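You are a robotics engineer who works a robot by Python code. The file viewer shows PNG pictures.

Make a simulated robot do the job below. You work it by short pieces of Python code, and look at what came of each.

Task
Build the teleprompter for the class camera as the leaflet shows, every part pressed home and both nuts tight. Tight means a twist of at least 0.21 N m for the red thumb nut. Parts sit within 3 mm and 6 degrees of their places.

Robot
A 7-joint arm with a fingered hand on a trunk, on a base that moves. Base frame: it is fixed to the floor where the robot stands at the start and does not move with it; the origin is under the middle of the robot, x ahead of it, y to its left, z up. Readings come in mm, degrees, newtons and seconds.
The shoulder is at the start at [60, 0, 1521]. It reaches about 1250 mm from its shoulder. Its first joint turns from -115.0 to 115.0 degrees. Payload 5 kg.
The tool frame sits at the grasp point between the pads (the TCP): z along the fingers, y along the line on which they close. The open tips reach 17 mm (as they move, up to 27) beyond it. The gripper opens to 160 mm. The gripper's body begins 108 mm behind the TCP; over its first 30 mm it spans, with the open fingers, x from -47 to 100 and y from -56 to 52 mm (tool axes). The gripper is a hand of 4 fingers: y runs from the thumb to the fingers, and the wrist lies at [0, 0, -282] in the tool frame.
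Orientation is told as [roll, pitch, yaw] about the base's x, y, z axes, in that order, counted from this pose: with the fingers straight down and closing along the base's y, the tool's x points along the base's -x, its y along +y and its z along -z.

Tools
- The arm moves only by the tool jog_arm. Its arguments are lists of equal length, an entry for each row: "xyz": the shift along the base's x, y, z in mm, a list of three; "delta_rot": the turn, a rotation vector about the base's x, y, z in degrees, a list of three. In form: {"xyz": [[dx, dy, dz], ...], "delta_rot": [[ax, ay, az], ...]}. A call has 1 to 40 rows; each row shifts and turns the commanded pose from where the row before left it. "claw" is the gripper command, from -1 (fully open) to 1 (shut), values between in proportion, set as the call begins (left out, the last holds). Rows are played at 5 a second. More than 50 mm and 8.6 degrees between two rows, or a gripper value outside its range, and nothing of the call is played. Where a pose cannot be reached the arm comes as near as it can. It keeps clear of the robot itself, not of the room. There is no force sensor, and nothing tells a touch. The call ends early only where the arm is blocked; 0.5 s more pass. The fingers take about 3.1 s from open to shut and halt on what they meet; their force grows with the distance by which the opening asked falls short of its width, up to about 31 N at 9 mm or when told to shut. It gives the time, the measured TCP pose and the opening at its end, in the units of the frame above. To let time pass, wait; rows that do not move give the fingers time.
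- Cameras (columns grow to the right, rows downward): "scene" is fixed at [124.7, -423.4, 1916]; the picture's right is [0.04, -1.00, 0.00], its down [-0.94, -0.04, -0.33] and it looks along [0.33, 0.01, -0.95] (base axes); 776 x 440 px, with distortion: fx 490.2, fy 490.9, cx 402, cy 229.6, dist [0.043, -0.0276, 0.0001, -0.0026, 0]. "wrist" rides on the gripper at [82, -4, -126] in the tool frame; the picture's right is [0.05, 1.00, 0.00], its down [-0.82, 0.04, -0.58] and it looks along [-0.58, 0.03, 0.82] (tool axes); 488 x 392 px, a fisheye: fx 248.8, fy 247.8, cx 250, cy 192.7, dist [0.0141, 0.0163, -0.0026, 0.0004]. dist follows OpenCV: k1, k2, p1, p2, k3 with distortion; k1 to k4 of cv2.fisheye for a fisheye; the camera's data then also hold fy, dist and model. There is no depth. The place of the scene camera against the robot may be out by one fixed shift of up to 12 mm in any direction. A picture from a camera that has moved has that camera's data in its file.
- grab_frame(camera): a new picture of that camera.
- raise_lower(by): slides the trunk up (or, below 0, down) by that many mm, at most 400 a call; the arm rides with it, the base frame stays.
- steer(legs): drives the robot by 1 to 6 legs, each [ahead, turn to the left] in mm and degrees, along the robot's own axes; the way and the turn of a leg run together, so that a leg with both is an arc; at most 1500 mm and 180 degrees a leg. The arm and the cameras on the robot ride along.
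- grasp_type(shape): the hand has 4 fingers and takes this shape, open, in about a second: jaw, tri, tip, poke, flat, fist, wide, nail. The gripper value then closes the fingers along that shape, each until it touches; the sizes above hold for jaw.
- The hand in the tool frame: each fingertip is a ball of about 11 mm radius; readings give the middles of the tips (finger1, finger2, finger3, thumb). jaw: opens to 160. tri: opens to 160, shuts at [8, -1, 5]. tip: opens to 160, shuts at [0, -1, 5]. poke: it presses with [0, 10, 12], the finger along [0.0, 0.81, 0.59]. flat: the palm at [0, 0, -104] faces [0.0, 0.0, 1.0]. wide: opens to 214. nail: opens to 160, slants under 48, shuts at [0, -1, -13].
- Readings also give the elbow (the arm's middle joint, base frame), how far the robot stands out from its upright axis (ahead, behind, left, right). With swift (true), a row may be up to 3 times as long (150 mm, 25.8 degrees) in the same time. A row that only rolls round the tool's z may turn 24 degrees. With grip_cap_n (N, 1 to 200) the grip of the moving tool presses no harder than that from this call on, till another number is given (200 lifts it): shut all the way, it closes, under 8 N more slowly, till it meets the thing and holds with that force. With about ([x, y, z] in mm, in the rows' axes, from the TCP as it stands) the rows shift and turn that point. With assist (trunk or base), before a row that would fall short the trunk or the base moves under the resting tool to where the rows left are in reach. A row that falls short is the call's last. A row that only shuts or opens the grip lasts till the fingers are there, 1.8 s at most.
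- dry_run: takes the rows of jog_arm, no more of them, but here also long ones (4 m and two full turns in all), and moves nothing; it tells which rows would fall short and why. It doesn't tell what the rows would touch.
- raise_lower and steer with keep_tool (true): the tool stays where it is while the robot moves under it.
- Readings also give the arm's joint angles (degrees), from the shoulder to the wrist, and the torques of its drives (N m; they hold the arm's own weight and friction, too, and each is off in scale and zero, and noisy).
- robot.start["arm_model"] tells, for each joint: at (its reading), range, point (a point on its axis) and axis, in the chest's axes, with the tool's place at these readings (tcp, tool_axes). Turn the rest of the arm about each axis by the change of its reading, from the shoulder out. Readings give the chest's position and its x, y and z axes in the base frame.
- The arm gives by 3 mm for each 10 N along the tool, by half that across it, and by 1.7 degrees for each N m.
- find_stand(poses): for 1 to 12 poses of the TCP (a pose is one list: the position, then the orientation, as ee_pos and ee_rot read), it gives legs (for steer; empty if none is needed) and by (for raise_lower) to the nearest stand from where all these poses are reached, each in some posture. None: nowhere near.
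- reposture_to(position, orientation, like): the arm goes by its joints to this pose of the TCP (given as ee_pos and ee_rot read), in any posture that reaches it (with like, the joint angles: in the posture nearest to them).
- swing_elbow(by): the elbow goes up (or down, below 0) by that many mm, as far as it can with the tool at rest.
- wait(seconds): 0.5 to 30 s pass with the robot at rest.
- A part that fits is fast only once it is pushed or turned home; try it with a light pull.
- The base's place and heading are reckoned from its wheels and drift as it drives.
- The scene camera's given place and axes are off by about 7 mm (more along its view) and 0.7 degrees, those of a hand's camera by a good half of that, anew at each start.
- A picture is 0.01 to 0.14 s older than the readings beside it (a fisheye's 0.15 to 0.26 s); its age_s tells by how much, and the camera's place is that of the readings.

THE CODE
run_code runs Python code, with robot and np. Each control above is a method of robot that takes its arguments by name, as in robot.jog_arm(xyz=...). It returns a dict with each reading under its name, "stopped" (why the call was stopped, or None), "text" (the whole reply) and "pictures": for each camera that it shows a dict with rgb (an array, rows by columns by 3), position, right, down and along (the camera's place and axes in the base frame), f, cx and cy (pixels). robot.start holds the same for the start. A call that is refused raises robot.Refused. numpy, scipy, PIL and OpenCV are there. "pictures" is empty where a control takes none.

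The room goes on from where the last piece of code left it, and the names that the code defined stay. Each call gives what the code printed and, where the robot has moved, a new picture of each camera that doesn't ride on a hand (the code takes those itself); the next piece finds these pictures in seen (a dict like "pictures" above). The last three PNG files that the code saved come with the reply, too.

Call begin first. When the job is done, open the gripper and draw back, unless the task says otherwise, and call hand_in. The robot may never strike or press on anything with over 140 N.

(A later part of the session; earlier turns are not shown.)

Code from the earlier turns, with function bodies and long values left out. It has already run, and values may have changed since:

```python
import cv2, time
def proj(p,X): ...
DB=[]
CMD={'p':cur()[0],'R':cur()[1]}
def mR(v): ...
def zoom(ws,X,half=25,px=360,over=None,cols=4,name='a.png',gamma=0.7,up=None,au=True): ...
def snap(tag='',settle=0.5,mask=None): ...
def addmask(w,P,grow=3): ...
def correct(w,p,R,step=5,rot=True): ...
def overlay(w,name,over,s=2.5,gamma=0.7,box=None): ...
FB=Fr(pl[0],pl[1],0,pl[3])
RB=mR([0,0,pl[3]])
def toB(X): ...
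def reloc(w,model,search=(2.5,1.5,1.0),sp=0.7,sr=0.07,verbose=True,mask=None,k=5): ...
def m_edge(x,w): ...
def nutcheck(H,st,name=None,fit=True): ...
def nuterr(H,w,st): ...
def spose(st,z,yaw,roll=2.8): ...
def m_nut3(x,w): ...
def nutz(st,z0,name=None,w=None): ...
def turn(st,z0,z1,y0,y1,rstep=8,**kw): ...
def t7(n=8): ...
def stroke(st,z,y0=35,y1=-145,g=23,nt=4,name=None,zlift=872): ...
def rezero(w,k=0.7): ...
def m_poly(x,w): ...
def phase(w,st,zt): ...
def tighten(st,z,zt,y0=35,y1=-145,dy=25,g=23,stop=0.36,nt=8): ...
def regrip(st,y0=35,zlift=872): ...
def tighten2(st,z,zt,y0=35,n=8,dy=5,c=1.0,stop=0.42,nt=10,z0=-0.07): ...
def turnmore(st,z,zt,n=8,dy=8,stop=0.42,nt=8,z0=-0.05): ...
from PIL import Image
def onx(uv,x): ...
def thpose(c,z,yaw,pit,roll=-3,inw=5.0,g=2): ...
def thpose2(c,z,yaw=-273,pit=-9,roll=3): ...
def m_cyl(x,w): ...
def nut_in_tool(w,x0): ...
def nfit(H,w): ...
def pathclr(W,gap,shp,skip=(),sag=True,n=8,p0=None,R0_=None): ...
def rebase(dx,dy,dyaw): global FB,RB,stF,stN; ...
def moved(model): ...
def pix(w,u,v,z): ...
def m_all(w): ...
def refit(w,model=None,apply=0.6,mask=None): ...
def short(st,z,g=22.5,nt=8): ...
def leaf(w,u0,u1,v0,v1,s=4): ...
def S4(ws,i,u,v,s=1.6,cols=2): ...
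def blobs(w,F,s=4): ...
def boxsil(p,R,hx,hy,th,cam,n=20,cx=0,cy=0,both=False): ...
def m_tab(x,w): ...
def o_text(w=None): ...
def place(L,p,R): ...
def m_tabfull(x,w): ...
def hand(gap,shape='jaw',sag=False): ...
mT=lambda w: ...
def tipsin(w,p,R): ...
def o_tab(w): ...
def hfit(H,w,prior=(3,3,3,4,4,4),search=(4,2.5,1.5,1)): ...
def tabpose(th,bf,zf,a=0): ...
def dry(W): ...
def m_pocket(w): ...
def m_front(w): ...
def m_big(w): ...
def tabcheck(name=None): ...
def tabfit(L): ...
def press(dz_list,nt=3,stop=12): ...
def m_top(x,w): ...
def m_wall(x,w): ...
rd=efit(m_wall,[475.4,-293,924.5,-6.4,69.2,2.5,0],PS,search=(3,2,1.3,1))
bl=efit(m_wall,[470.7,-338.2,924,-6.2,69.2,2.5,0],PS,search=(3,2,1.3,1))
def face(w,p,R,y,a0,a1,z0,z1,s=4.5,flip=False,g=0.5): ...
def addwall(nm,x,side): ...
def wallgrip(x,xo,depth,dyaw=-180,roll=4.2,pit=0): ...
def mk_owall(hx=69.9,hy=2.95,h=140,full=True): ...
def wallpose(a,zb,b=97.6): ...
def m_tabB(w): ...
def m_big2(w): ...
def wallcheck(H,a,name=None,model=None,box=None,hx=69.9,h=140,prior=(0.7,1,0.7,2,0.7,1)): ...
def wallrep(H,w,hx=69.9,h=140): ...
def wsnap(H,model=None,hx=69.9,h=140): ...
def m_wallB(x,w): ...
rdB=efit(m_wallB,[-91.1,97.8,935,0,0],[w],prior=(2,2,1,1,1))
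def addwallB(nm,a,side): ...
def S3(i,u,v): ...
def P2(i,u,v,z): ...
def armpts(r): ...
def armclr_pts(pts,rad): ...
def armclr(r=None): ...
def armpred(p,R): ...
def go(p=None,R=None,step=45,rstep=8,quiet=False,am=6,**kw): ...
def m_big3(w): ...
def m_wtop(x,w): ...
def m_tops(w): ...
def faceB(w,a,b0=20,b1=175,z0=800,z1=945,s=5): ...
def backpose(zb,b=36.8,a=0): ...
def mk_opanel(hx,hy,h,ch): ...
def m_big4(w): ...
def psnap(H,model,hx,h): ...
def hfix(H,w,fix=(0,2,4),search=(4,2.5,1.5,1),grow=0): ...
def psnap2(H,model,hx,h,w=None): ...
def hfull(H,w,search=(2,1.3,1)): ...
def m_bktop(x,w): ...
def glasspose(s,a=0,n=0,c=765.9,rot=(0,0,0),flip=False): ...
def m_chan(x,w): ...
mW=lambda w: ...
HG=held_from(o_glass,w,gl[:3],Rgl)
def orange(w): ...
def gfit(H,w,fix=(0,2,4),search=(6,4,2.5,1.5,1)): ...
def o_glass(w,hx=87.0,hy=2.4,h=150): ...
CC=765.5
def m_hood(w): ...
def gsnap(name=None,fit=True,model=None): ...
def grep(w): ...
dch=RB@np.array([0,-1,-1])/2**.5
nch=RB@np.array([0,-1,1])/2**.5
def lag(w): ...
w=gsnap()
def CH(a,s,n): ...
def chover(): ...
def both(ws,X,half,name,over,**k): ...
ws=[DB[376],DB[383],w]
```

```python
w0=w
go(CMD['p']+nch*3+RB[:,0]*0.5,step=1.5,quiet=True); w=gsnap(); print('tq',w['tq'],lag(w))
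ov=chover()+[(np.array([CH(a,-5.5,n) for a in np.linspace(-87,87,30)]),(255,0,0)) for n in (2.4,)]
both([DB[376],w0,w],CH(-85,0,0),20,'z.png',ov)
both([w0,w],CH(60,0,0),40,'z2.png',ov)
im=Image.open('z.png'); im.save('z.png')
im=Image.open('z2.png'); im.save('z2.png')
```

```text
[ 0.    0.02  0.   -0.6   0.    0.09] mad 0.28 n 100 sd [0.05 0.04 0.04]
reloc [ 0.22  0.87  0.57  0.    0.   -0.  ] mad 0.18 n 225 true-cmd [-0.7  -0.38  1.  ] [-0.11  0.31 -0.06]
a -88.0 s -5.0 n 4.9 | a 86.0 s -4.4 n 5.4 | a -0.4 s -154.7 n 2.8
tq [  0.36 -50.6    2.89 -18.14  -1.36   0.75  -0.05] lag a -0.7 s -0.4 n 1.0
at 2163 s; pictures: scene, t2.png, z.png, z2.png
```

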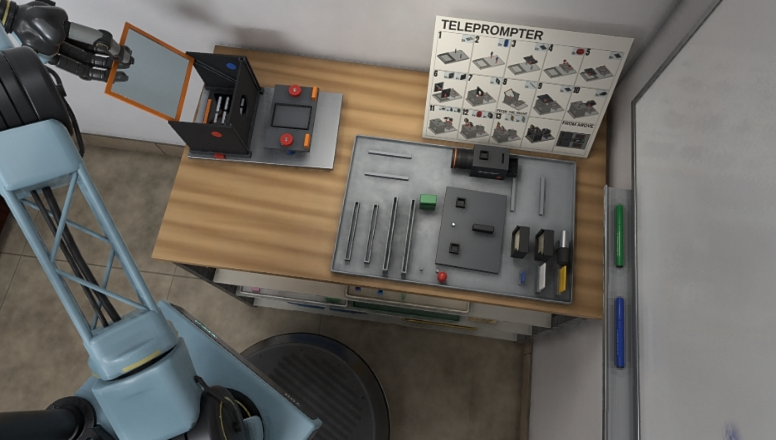

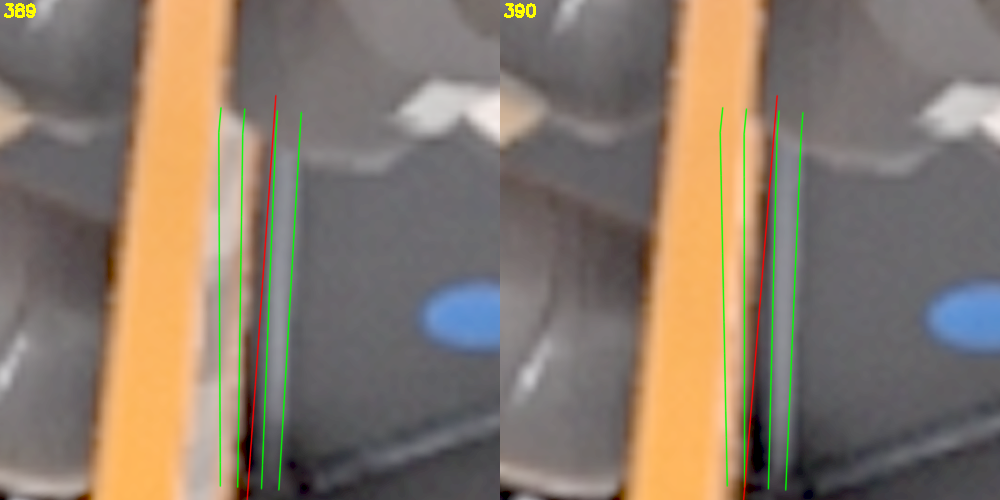

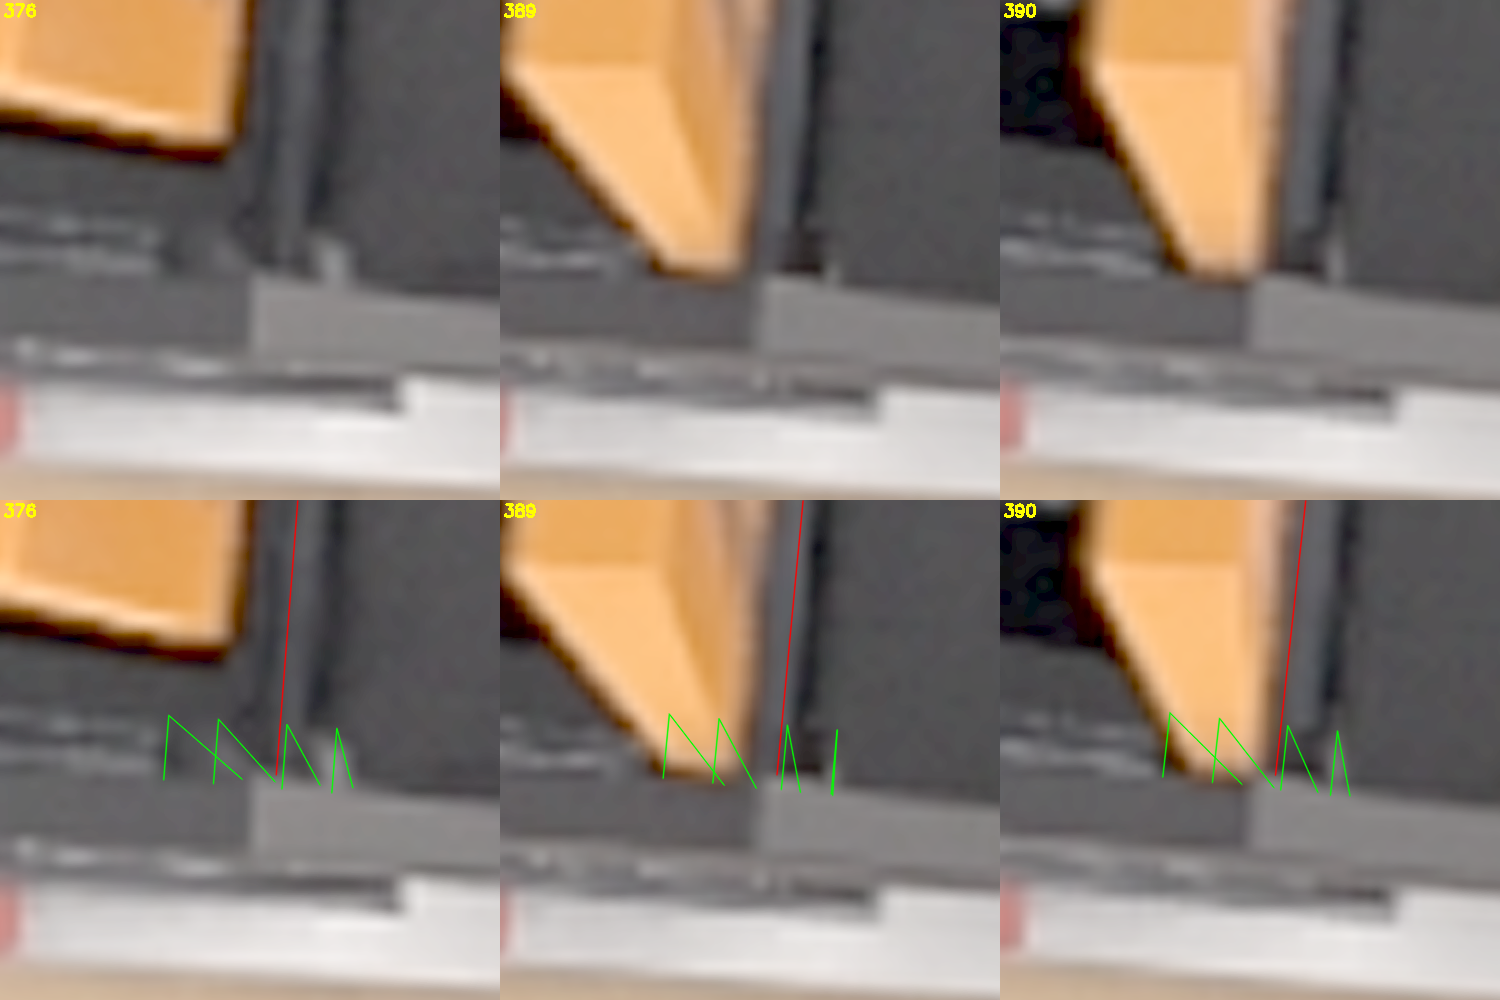

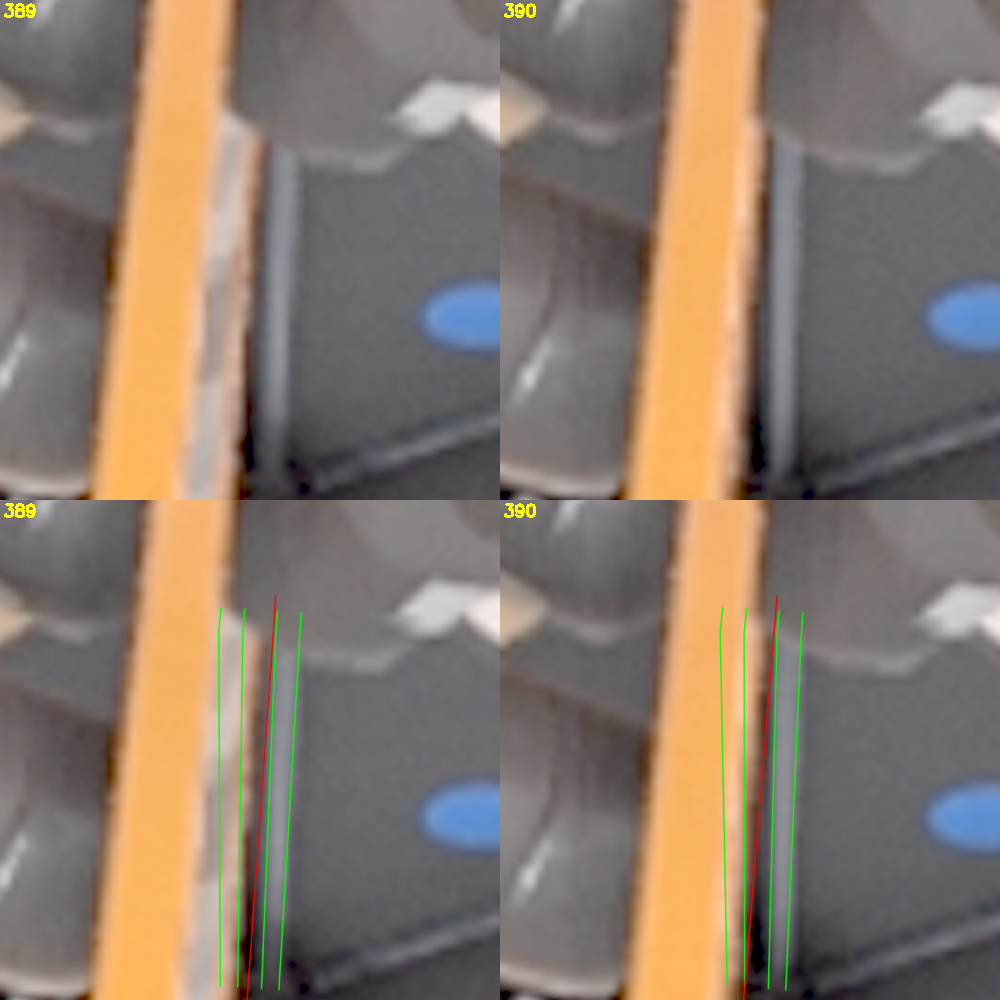

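```python
def gs2():
    w=snap(); p,R=HG.world(w); addmask(w,[p+R@[x,y,z] for x in(-87,87) for y in(-5,5) for z in(0,-150)],2); reloc(w,m_hood,verbose=False); return w
w1=w
go(CMD['p']+nch*1.5+RB[:,0]*0.5,step=1.5,quiet=True); w=gs2(); print('tq',w['tq'],lag(w))
both([w1,w],CH(-85,0,0),20,'z.png',ov)
both([w1,w],CH(60,0,0),40,'z2.png',ov)
Image.fromarray(np.hstack([np.array(Image.open('z.png')),np.array(Image.open('z2.png'))])).save('z3.png')
import os
for f in('t1.png','t2.png','z.png','z2.png'): os.remove(f)
```

```text
tq [  0.34 -50.26   2.41 -17.92  -1.28   0.92  -0.33] lag a -1.1 s -0.4 n -0.4
at 2164 s; pictures: scene, z3.png
```

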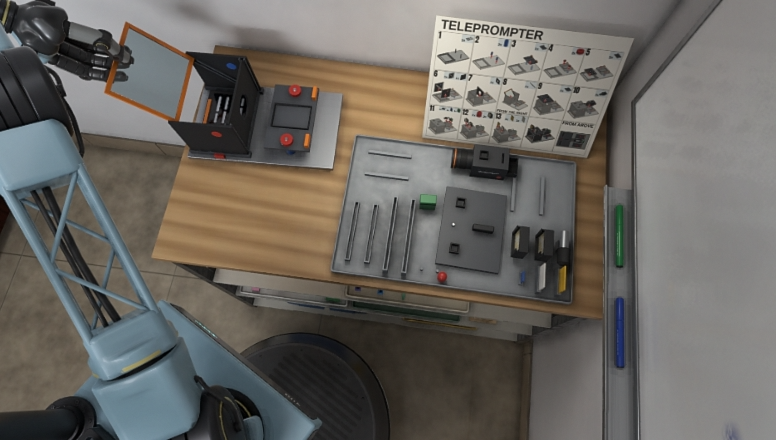

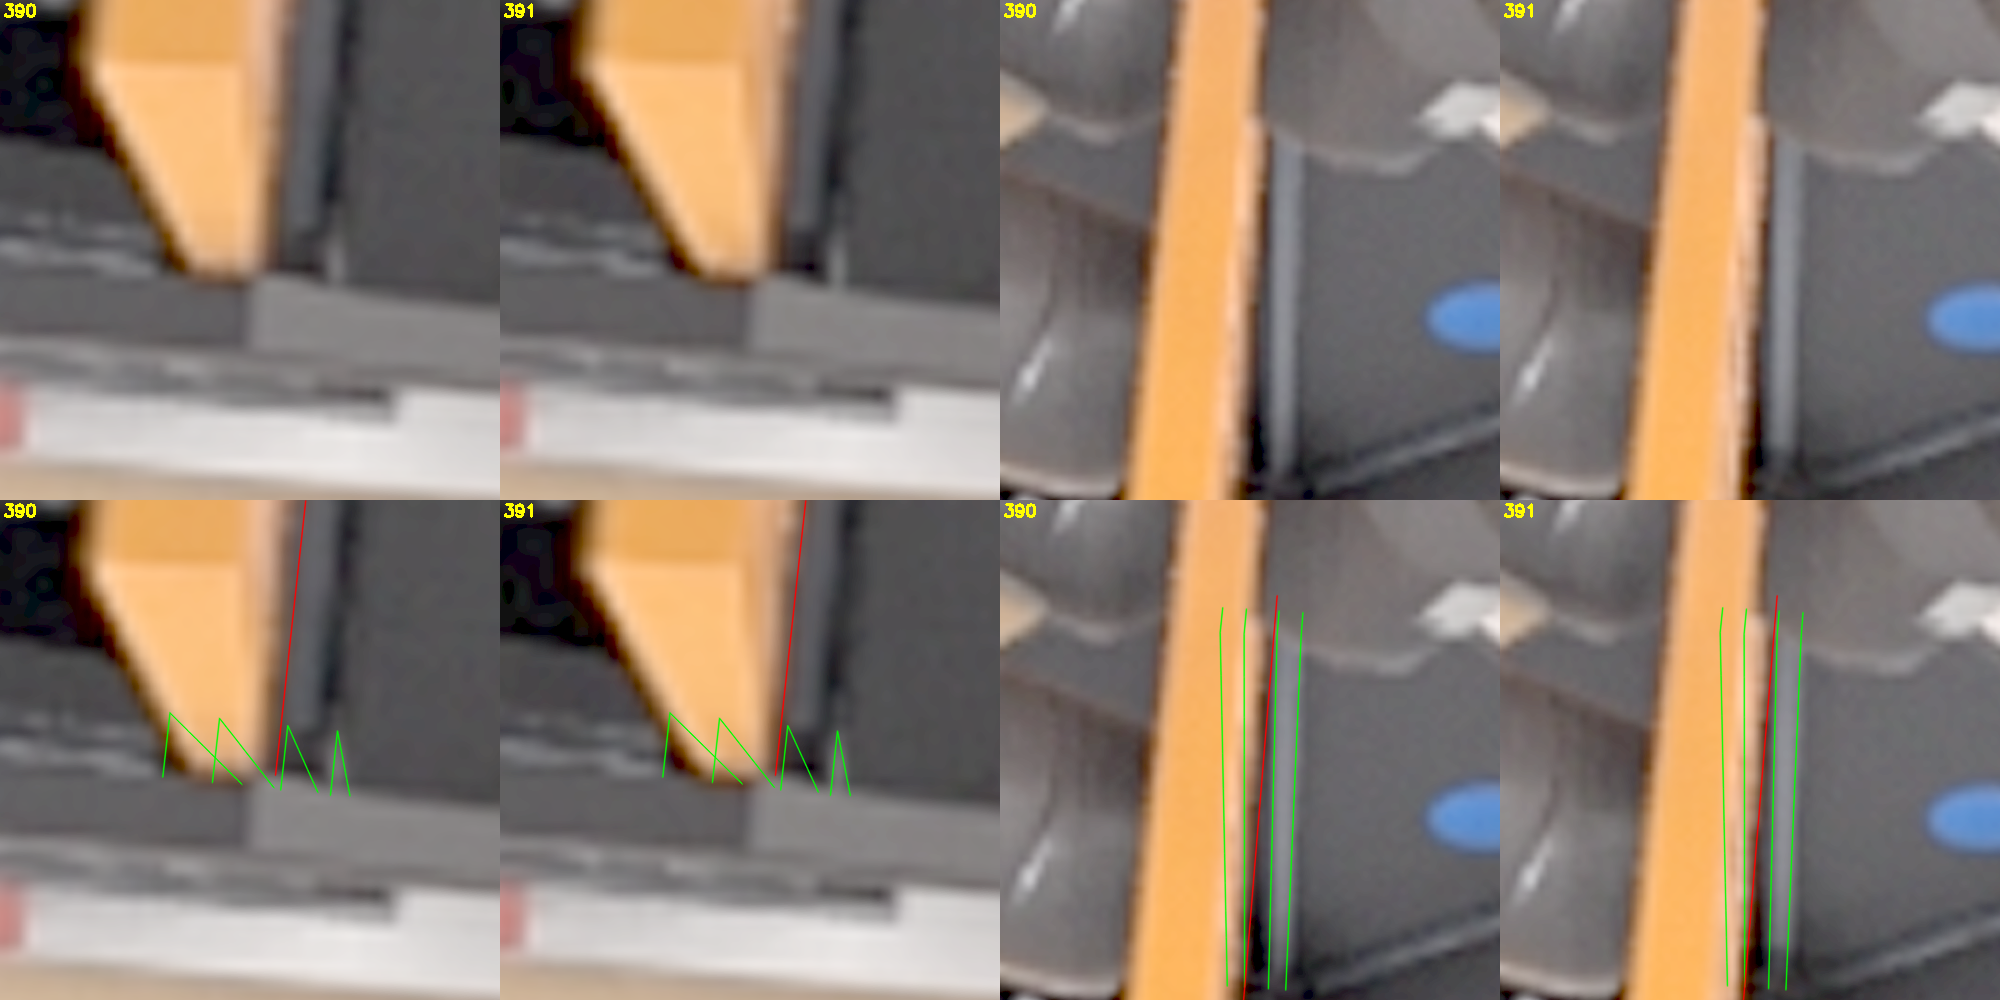

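```python
def adv(steps,ds,stop=2.2,d=None):
    d=dch if d is None else d
    for k in range(steps):
        r=go(CMD['p']+d*ds,step=max(1.5,abs(ds)/2),quiet=True); w=gs2(); e=w['tp']-w['cmd_p']
        q=toB(HG.world(w)[0]); s=((150.1-q[1])+(150.1+CC-q[2]))/2**.5+150
        print('s %.1f a %.1f n %.1f'%(s,q[0],(q[2]-q[1]-CC)/2**.5),lag(w),'tq',w['tq'][:5])
        if -e@d>stop: break
    return w
go(CMD['p']+nch*0.7,step=1.5,quiet=True)
w=adv(5,3); overlay(w,'g.png',[],gamma=0.6)
```

```text
s -2.4 a 0.0 n 5.3 lag a -0.8 s -1.1 n 1.3 tq [  0.44 -51.73   3.11 -17.91  -1.3 ]
s 0.3 a 0.4 n 6.2 lag a -0.4 s -1.4 n 2.2 tq [  1.11 -50.17   4.08 -17.94  -1.8 ]
s 3.3 a -0.2 n 4.8 lag a -0.9 s -1.5 n 0.7 tq [  1.32 -49.87   2.29 -17.64  -1.53]
s 6.3 a 0.6 n 5.0 lag a -0.1 s -1.5 n 1.0 tq [  1.27 -50.93   2.36 -19.35  -1.53]
s 9.8 a 0.8 n 4.8 lag a 0.0 s -0.9 n 0.8 tq [  1.08 -49.61   2.99 -16.79  -1.46]
at 2172 s; pictures: scene, g.png
```

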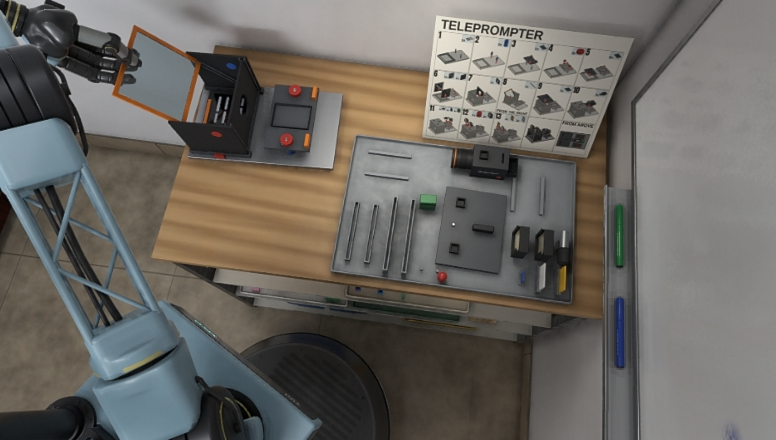

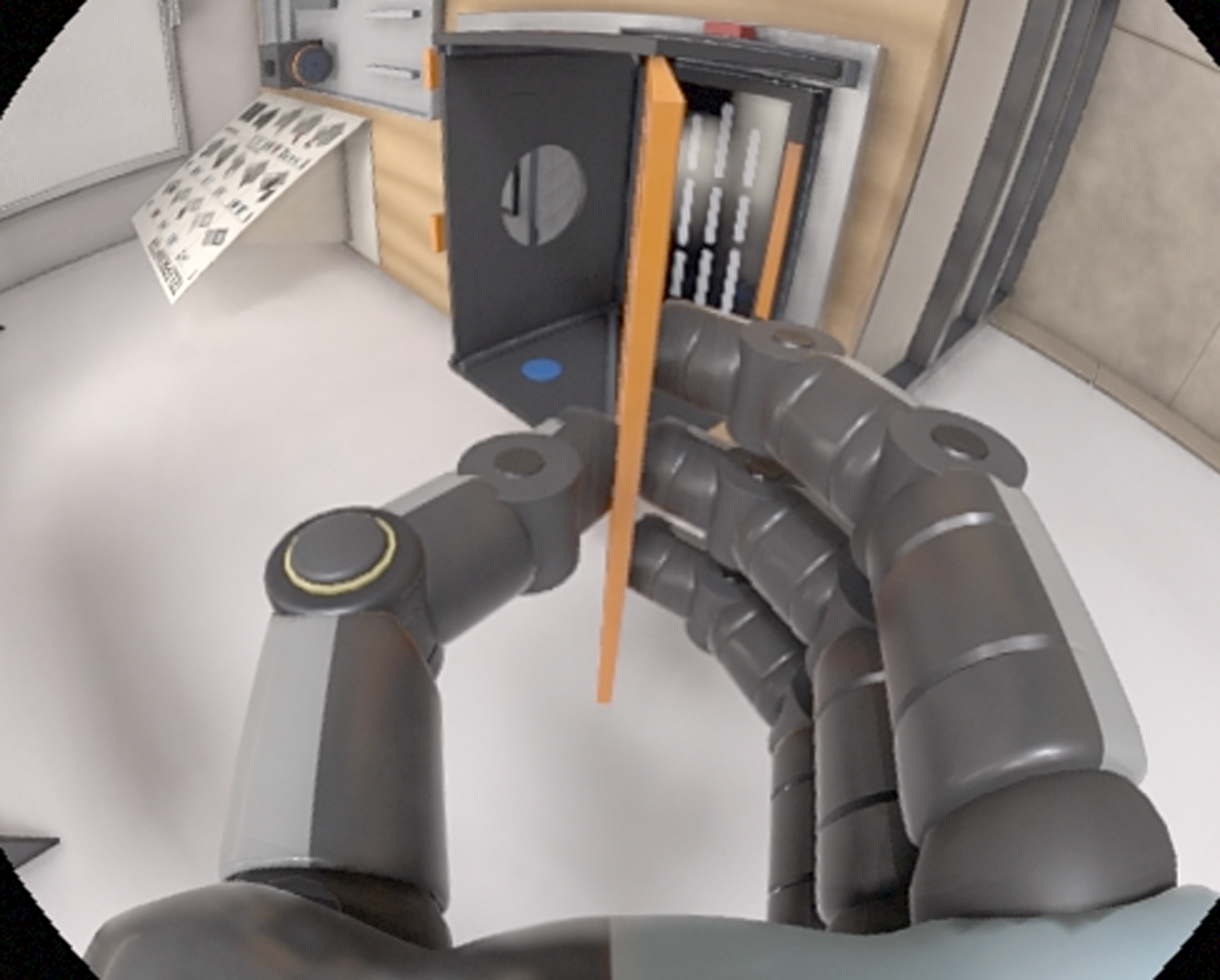

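```python
go(CMD['p']-nch*4.3-RB[:,0]*0.6+dch*3,step=1.5,quiet=True)
w=adv(6,6,stop=2.6); overlay(w,'g.png',HG.over(w),gamma=0.6)
```

```text
s 19.3 a -0.1 n 0.4 lag a -0.2 s -0.4 n 0.7 tq [  0.6  -48.79   5.35 -18.94  -1.02]
s 24.7 a -0.2 n 0.6 lag a -0.4 s -1.0 n 0.9 tq [  0.68 -49.78   3.5  -17.88  -1.14]
s 31.3 a -0.3 n 0.9 lag a -0.5 s -0.4 n 1.2 tq [ -0.71 -49.79   3.86 -17.    -1.14]
s 37.5 a 0.3 n 1.9 lag a 0.1 s -0.2 n 2.2 tq [  1.12 -49.11   3.63 -17.82  -1.35]
s 43.2 a -0.1 n 0.9 lag a -0.3 s -0.5 n 1.2 tq [  1.07 -49.19   3.51 -17.24  -0.89]
s 50.8 a 0.3 n 1.3 lag a 0.1 s 1.1 n 1.5 tq [  0.13 -49.99   4.68 -18.29  -1.43]
at 2182 s; pictures: scene, g.png
```

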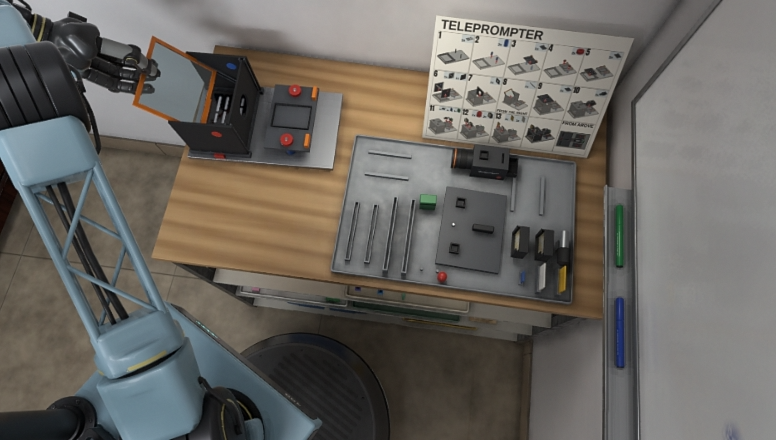

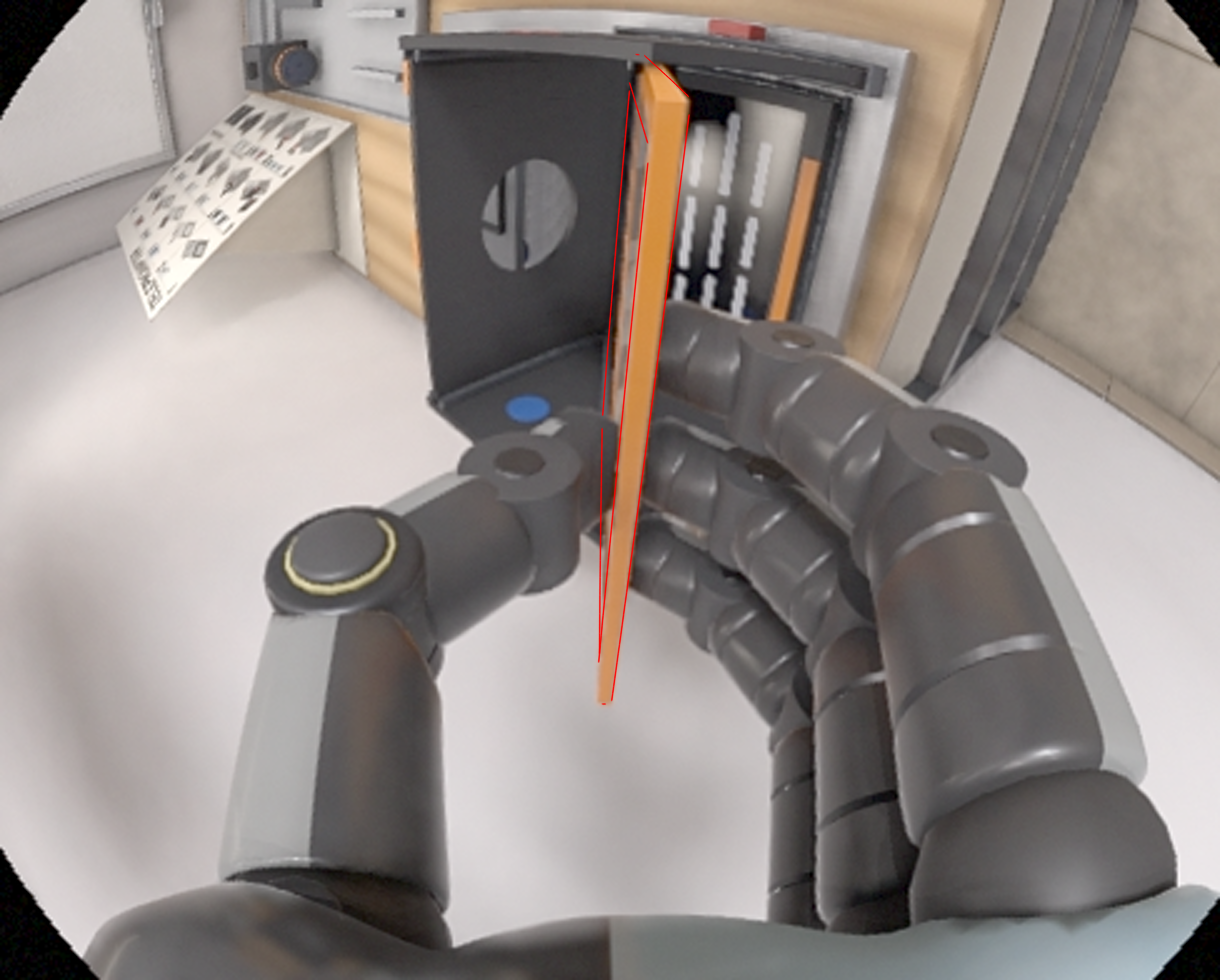

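```python
go(CMD['p']-nch*0.8+dch*2,step=1.5,quiet=True)
w=adv(8,10,stop=2.6); overlay(w,'g.png',[l[0] for l in m_hood(w)],gamma=0.6)
```

```text
s 61.0 a -0.2 n 0.6 lag a -0.3 s -0.8 n 1.7 tq [  0.64 -47.86   4.   -17.28  -0.82]
s 71.8 a -0.1 n 0.5 lag a -0.2 s 0.0 n 1.6 tq [  1.62 -49.47   2.81 -15.63  -0.93]
s 81.8 a -0.1 n -0.1 lag a -0.3 s 0.1 n 1.0 tq [ -0.89 -48.23   5.42 -16.67  -0.95]
s 93.4 a 0.1 n -0.4 lag a -0.0 s 1.6 n 0.7 tq [  1.1  -50.71   4.51 -18.8   -1.31]
s 101.6 a -0.1 n -0.5 lag a -0.2 s -0.2 n 0.6 tq [  0.17 -49.33   2.75 -16.45  -1.4 ]
s 112.4 a 0.0 n -0.0 lag a -0.1 s 0.6 n 1.0 tq [  2.14 -50.06   0.88 -18.12  -1.42]
s 123.5 a 0.1 n 0.0 lag a -0.0 s 1.8 n 1.1 tq [  1.35 -49.37   2.45 -16.53  -1.58]
s 131.1 a 0.1 n -0.4 lag a -0.0 s -0.7 n 0.7 tq [  1.85 -47.29   3.63 -16.32  -1.58]
at 2195 s; pictures: scene, g.png
```

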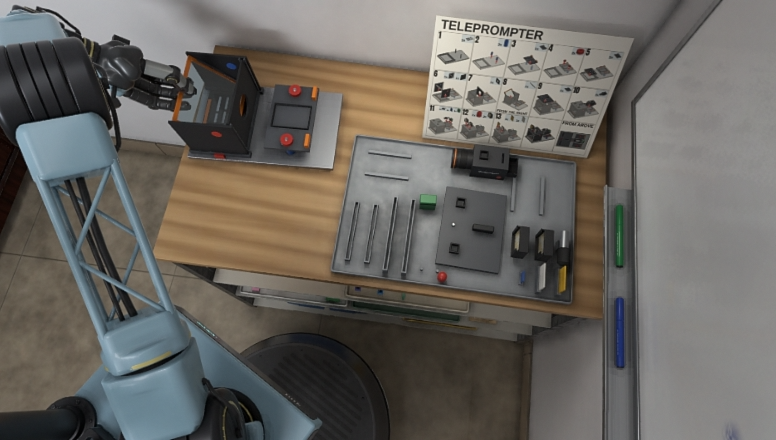

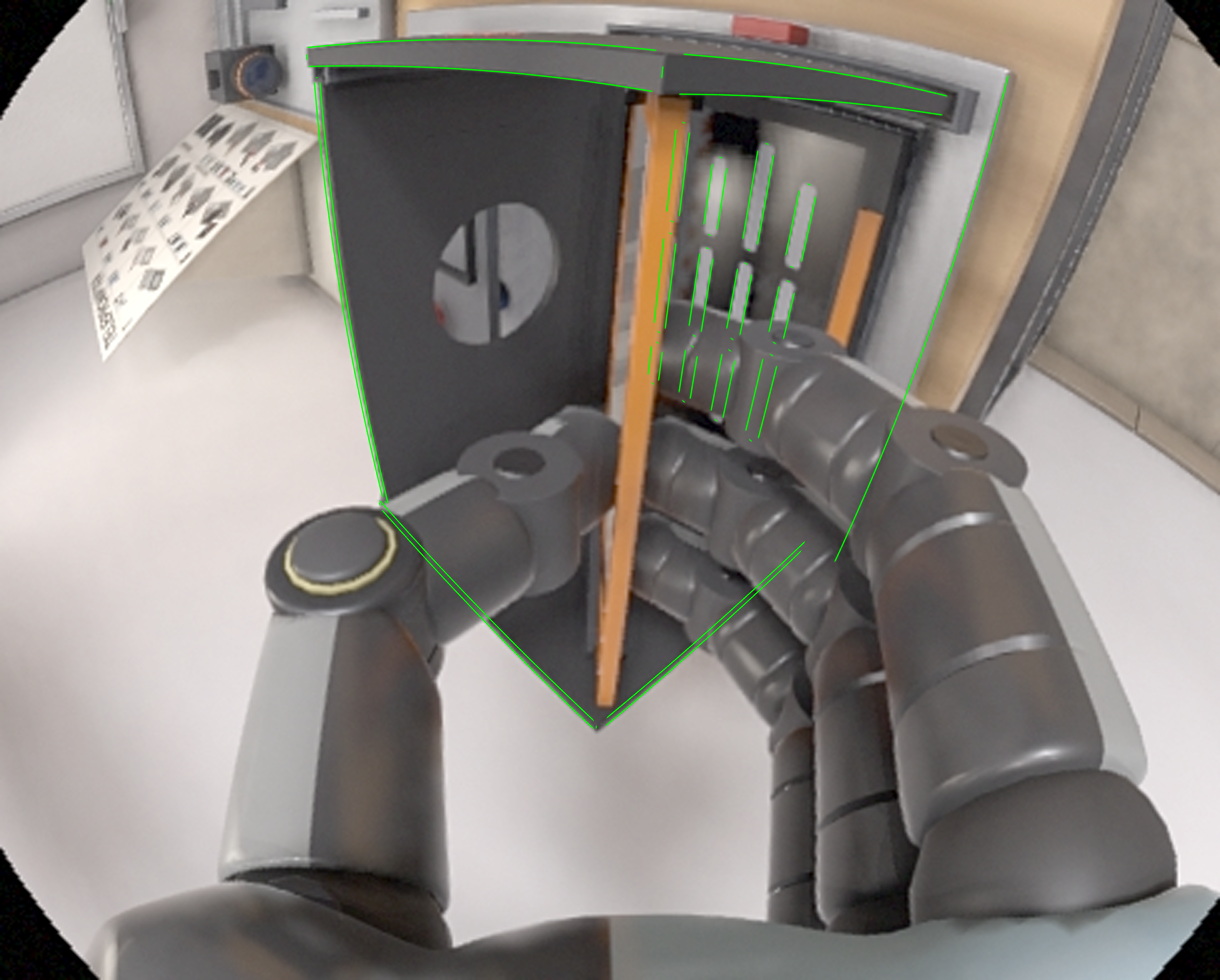

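```python
w=adv(9,3,stop=3.5); overlay(w,'g.png',[l[0] for l in m_hood(w)],gamma=0.6)
```

```text
s 134.9 a 1.1 n -0.3 lag a 1.0 s 0.2 n 0.8 tq [  2.47 -48.3    3.12 -16.84  -1.22]
s 135.1 a 1.0 n -0.1 lag a 0.9 s -2.6 n 0.9 tq [  6.04 -43.65  -0.78 -12.31  -1.05]
s 135.1 a 1.0 n -0.6 lag a 0.9 s -5.7 n 0.4 tq [  8.41 -41.16  -0.22 -11.17  -0.83]
at 2199 s; pictures: scene, g.png
```

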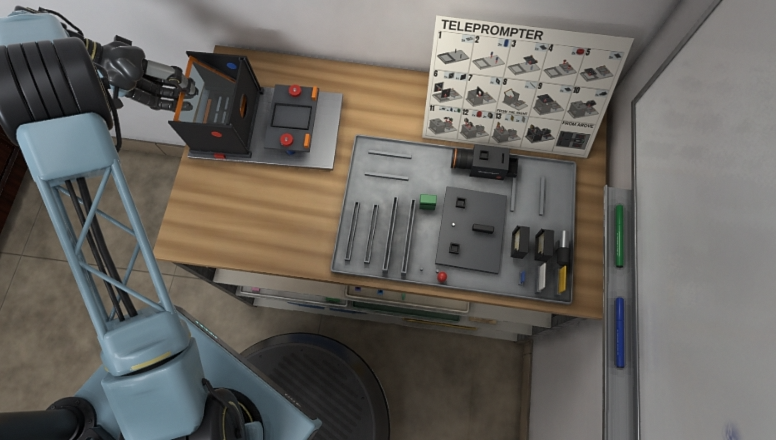

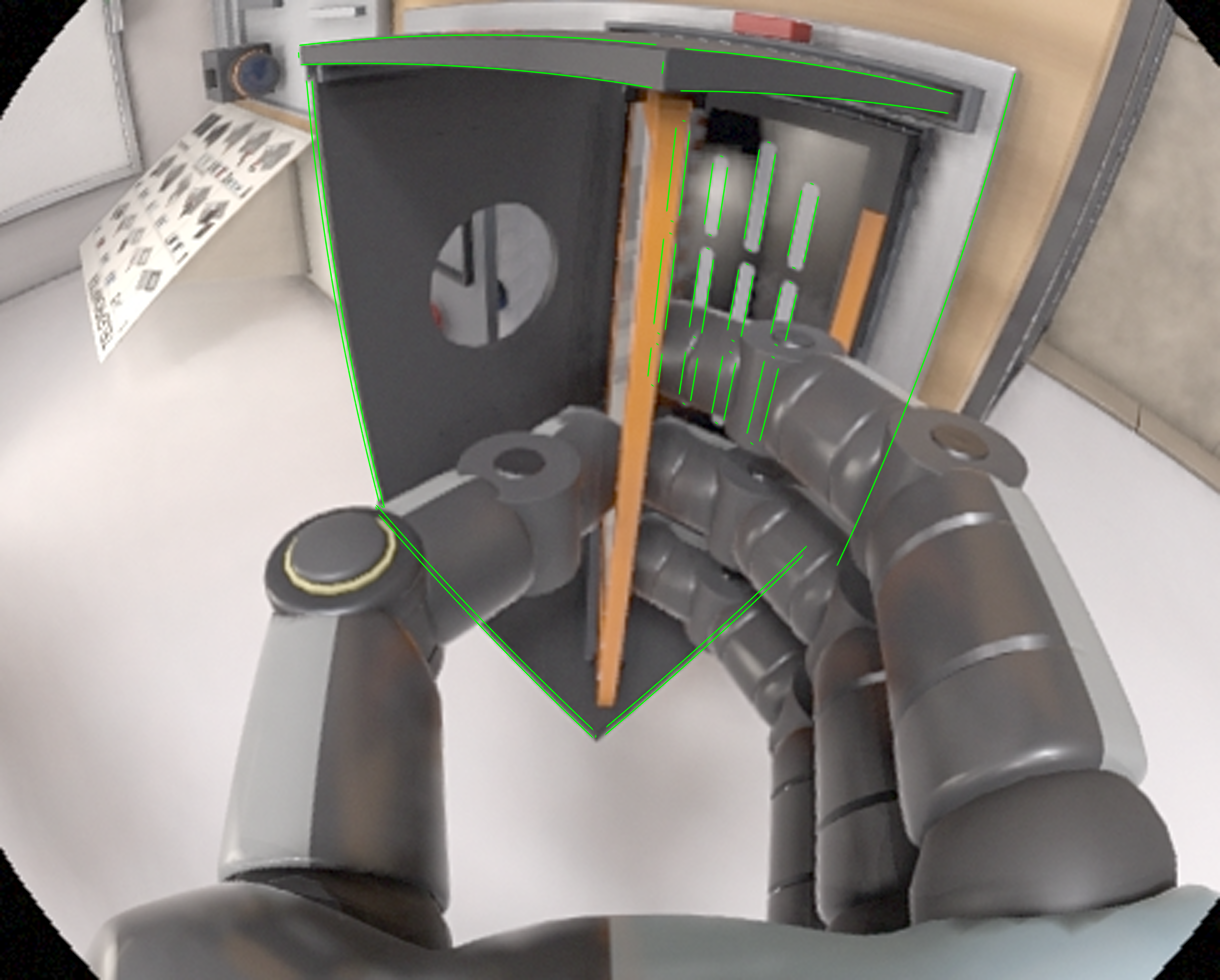

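```python
print(len(DB))
# views that see the far wall's inner face
c=[]
for i,v in enumerate(DB):
    if i<250: continue
    q=toB(v['position']); uv=proj(v,CH(85,135,0)[None])[0]
    if q[0]<40 and 20<uv[0]<468 and 20<uv[1]<372 and q[2]>900: c.append((i,q.round(),uv.round()))
for x in c[:80]: print(x)
```

```text
414
(250, array([-133.,  -22.,  983.]), array([444., 184.]))
(251, array([-126., -132.,  999.]), array([240., 290.]))
(252, array([-135.,  -19.,  984.]), array([441., 186.]))
(253, array([-126., -132.,  999.]), array([240., 290.]))
(254, array([-127., -132.,  981.]), array([240., 302.]))
(255, array([-133., -125.,  982.]), array([263., 301.]))
(256, array([-140., -113.,  987.]), array([283., 293.]))
(257, array([-146., -102.,  988.]), array([302., 288.]))
(258, array([-148.,  -92.,  987.]), array([322., 282.]))
(259, array([-151.,  -80.,  988.]), array([343., 273.]))
(260, array([-151.,  -68.,  987.]), array([362., 262.]))
(261, array([-150.,  -58.,  987.]), array([381., 250.]))
(262, array([-147.,  -50.,  987.]), array([394., 238.]))
(263, array([-145.,  -42.,  987.]), array([407., 226.]))
(264, array([-141.,  -31., 1000.]), array([420., 199.]))
(265, array([-103.,  100., 1023.]), array([198., 224.]))
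(266, array([  -6.,  222., 1023.]), array([323., 218.]))
(268, array([   5.,  -10., 1022.]), array([155., 115.]))
(281, array([ 10.,  37., 996.]), array([138., 115.]))
(282, array([  6.,  35., 975.]), array([122., 126.]))
(283, array([  4.,  34., 969.]), array([118., 125.]))
(284, array([  5.,  36., 968.]), array([117., 124.]))
(285, array([  5.,  37., 968.]), array([118., 123.]))
(286, array([  3.,  37., 968.]), array([117., 123.]))
(287, array([  3.,  41., 966.]), array([115., 116.]))
(288, array([   6.,    2., 1001.]), array([145., 108.]))
(290, array([  -6.,  223., 1011.]), array([324., 224.]))
(291, array([-101.,  100., 1012.]), array([197., 228.]))
(292, array([ -7., 184., 957.]), array([349., 232.]))
(293, array([ -4., 187., 955.]), array([349., 234.]))
(294, array([ -7., 186., 957.]), array([351., 232.]))
(298, array([-261., -387., 1106.]), array([ 97., 273.]))
(299, array([-369., -280., 1107.]), array([388., 286.]))
(306, array([ -70.,    7., 1100.]), array([88., 85.]))
(307, array([ -74.,    9., 1077.]), array([78., 91.]))
(308, array([ -74.,    9., 1077.]), array([79., 91.]))
(309, array([ -75.,    8., 1066.]), array([74., 94.]))
(310, array([ -74.,    7., 1058.]), array([68., 97.]))
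(311, array([ -74.,    7., 1049.]), array([ 64., 100.]))
(312, array([ -73.,    8., 1048.]), array([64., 99.]))
(313, array([ -73.,    8., 1049.]), array([64., 99.]))
(314, array([ -74.,    7., 1094.]), array([84., 90.]))
(320, array([  15.,  -73., 1206.]), array([136.,  77.]))
(324, array([-161., -190., 1124.]), array([ 82., 207.]))
(331, array([   4.,    2., 1093.]), array([175.,  86.]))
(333, array([  -5.,  183., 1106.]), array([316., 150.]))
(334, array([ -84.,   86., 1106.]), array([221., 171.]))
(335, array([-345., -347., 1107.]), array([418., 273.]))
(338, array([-271., -495., 1093.]), array([117., 272.]))
(364, array([  -5.,  121., 1096.]), array([327., 105.]))
(365, array([-367., -398., 1088.]), array([414., 248.]))
(366, array([-366., -393., 1066.]), array([417., 254.]))
(367, array([-367., -393., 1032.]), array([424., 264.]))
(368, array([-344., -117., 1102.]), array([316., 252.]))
(369, array([-339.,   51., 1031.]), array([307., 315.]))
(370, array([-339.,   51., 1031.]), array([308., 316.]))
(371, array([ -99.,  344., 1131.]), array([237., 114.]))
(372, array([ -98.,  345., 1132.]), array([237., 114.]))
(373, array([ -95.,  341., 1124.]), array([241., 116.]))
(374, array([ -95.,  337., 1120.]), array([241., 117.]))
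(375, array([ -96.,  335., 1117.]), array([241., 118.]))
(376, array([ -96.,  332., 1113.]), array([241., 117.]))
(377, array([ -94.,  345., 1128.]), array([242., 115.]))
(378, array([ -94.,  346., 1129.]), array([242., 115.]))
(379, array([ -92.,  326., 1143.]), array([228., 111.]))
(380, array([ -91.,  318., 1135.]), array([229., 115.]))
(381, array([ -91.,  306., 1121.]), array([228., 118.]))
(382, array([ -94.,  307., 1118.]), array([229., 121.]))
(383, array([ -95.,  313., 1112.]), array([234., 120.]))
(384, array([ -97.,  318., 1107.]), array([241., 121.]))
(385, array([ -98.,  325., 1102.]), array([245., 121.]))
(386, array([ -98.,  322., 1098.]), array([245., 122.]))
(387, array([ -98.,  321., 1097.]), array([245., 123.]))
(388, array([ -98.,  320., 1097.]), array([245., 123.]))
(389, array([ -98.,  324., 1100.]), array([244., 122.]))
(390, array([ -97.,  321., 1102.]), array([247., 122.]))
(391, array([ -97.,  321., 1102.]), array([247., 122.]))
(392, array([ -96.,  318., 1102.]), array([248., 123.]))
(393, array([ -96.,  315., 1101.]), array([248., 124.]))
(394, array([ -97.,  314., 1098.]), array([248., 124.]))
at 2199 s; pictures: none, as the robot has not moved
```

```python
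Rw=np.c_[RB[:,1],RB[:,0],RB[:,2]]
ims=[]
for i in (266,333,364,368):
    im=face(DB[i],FB(0,0,0),Rw,82.7,20,175,795,940,s=4,g=0.6)
    for s in (135,):
        q=toB(CH(82.7,s,0)); cv2.drawMarker(im,(int((q[1]-20)*4),int((940-q[2])*4)),(0,255,0),cv2.MARKER_CROSS,9,1)
    ims.append(im)
Image.fromarray(np.vstack([np.hstack(ims[:2]),np.hstack(ims[2:])])).save('a.png')
```

```text
at 2199 s; pictures: a.png
```

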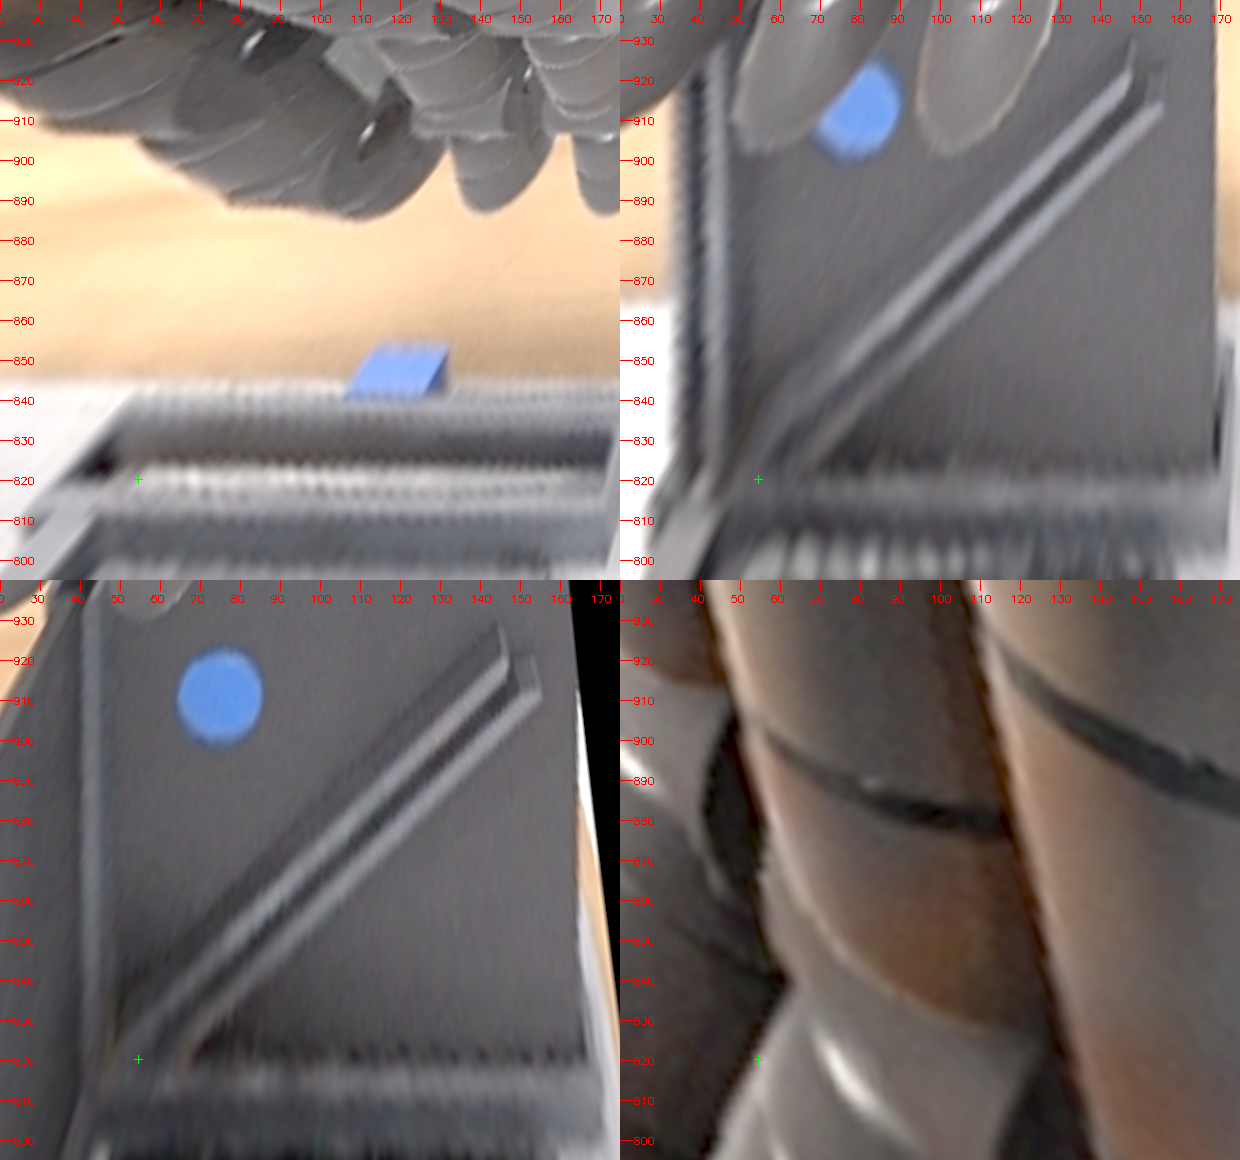

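```python
print(rd,bl,rdB)
ims=[]
for P,ids in((rd,(295,296,298,299)),(bl,(295,296,298,299))):
    Rp_=mR([0,0,P[3]])
    for i in ids:
        v=DB[i]; sg=np.sign((v['position']-P[:3])@Rp_[:,1])
        im=face(v,P[:3],Rp_,sg*8,-75,75,-145,5,s=3,g=0.6); cv2.putText(im,str(i),(60,50),0,0.7,(255,255,0),2); ims.append(im)
Image.fromarray(np.vstack([np.hstack(ims[:4]),np.hstack(ims[4:])])).save('a.png')
```

```text
[ 475.39 -292.18  925.28   -6.41   69.81    2.9     0.12] [ 470.33 -338.32  925.12   -6.4    69.63    2.95    0.32] [-90.73  96.78 936.07   0.06   1.53]
at 2199 s; pictures: a.png
```

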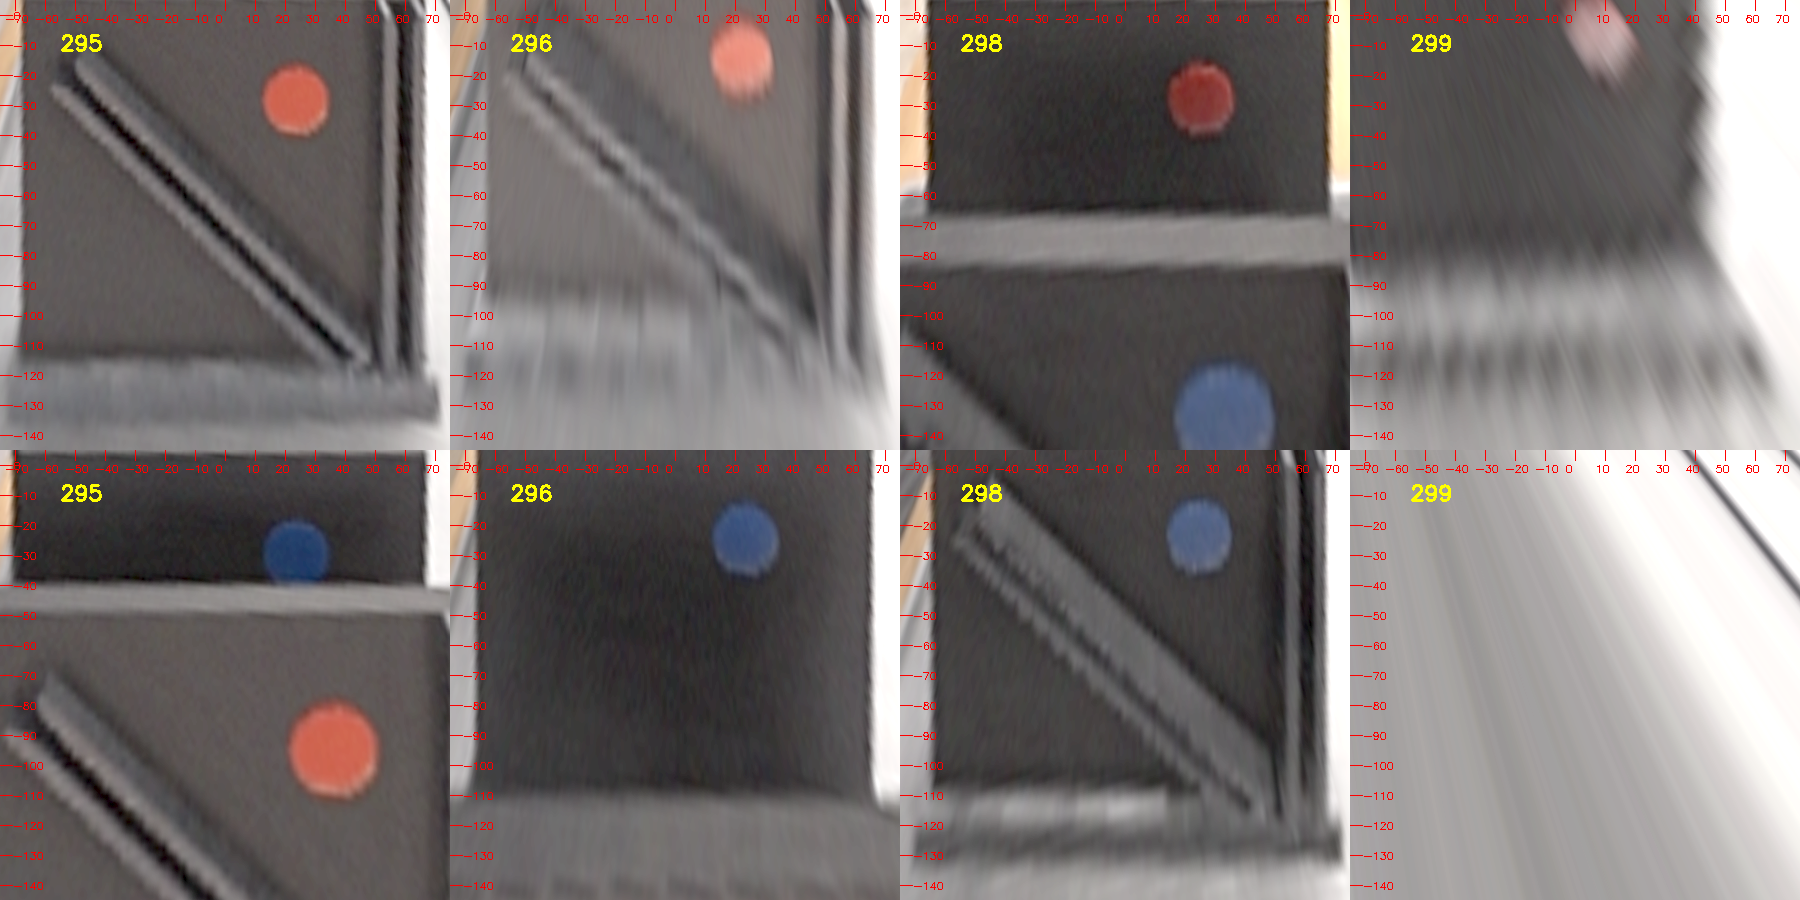

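```python
w=adv(1,2,stop=99)
w=adv(7,-2,stop=99)
```

```text
s 135.2 a 1.0 n -0.7 lag a 0.9 s -7.5 n 0.3 tq [  9.62 -38.75  -1.89 -10.09  -0.66]
s 135.2 a 1.0 n -0.7 lag a 0.9 s -5.6 n 0.4 tq [  7.66 -41.48   0.35 -12.01  -1.  ]
s 135.0 a 1.0 n -0.3 lag a 0.9 s -3.8 n 0.8 tq [  4.73 -43.67   1.08 -14.86  -1.17]
s 134.6 a 0.8 n 0.0 lag a 0.7 s -2.2 n 1.1 tq [  3.88 -45.5    0.82 -13.78  -0.61]
s 134.6 a 0.9 n 0.0 lag a 0.8 s -0.1 n 1.1 tq [  1.41 -47.21   3.47 -14.61  -0.81]
s 134.3 a 1.2 n 0.1 lag a 1.0 s 1.6 n 1.2 tq [  1.12 -49.86   3.33 -15.75  -0.91]
s 132.3 a 0.8 n -0.4 lag a 0.7 s 1.5 n 0.7 tq [  0.04 -49.48   3.93 -16.53  -0.87]
s 130.0 a 1.1 n -0.3 lag a 1.0 s 1.2 n 0.8 tq [ -0.59 -47.45   4.82 -14.93  -0.76]
at 2208 s; pictures: scene
```

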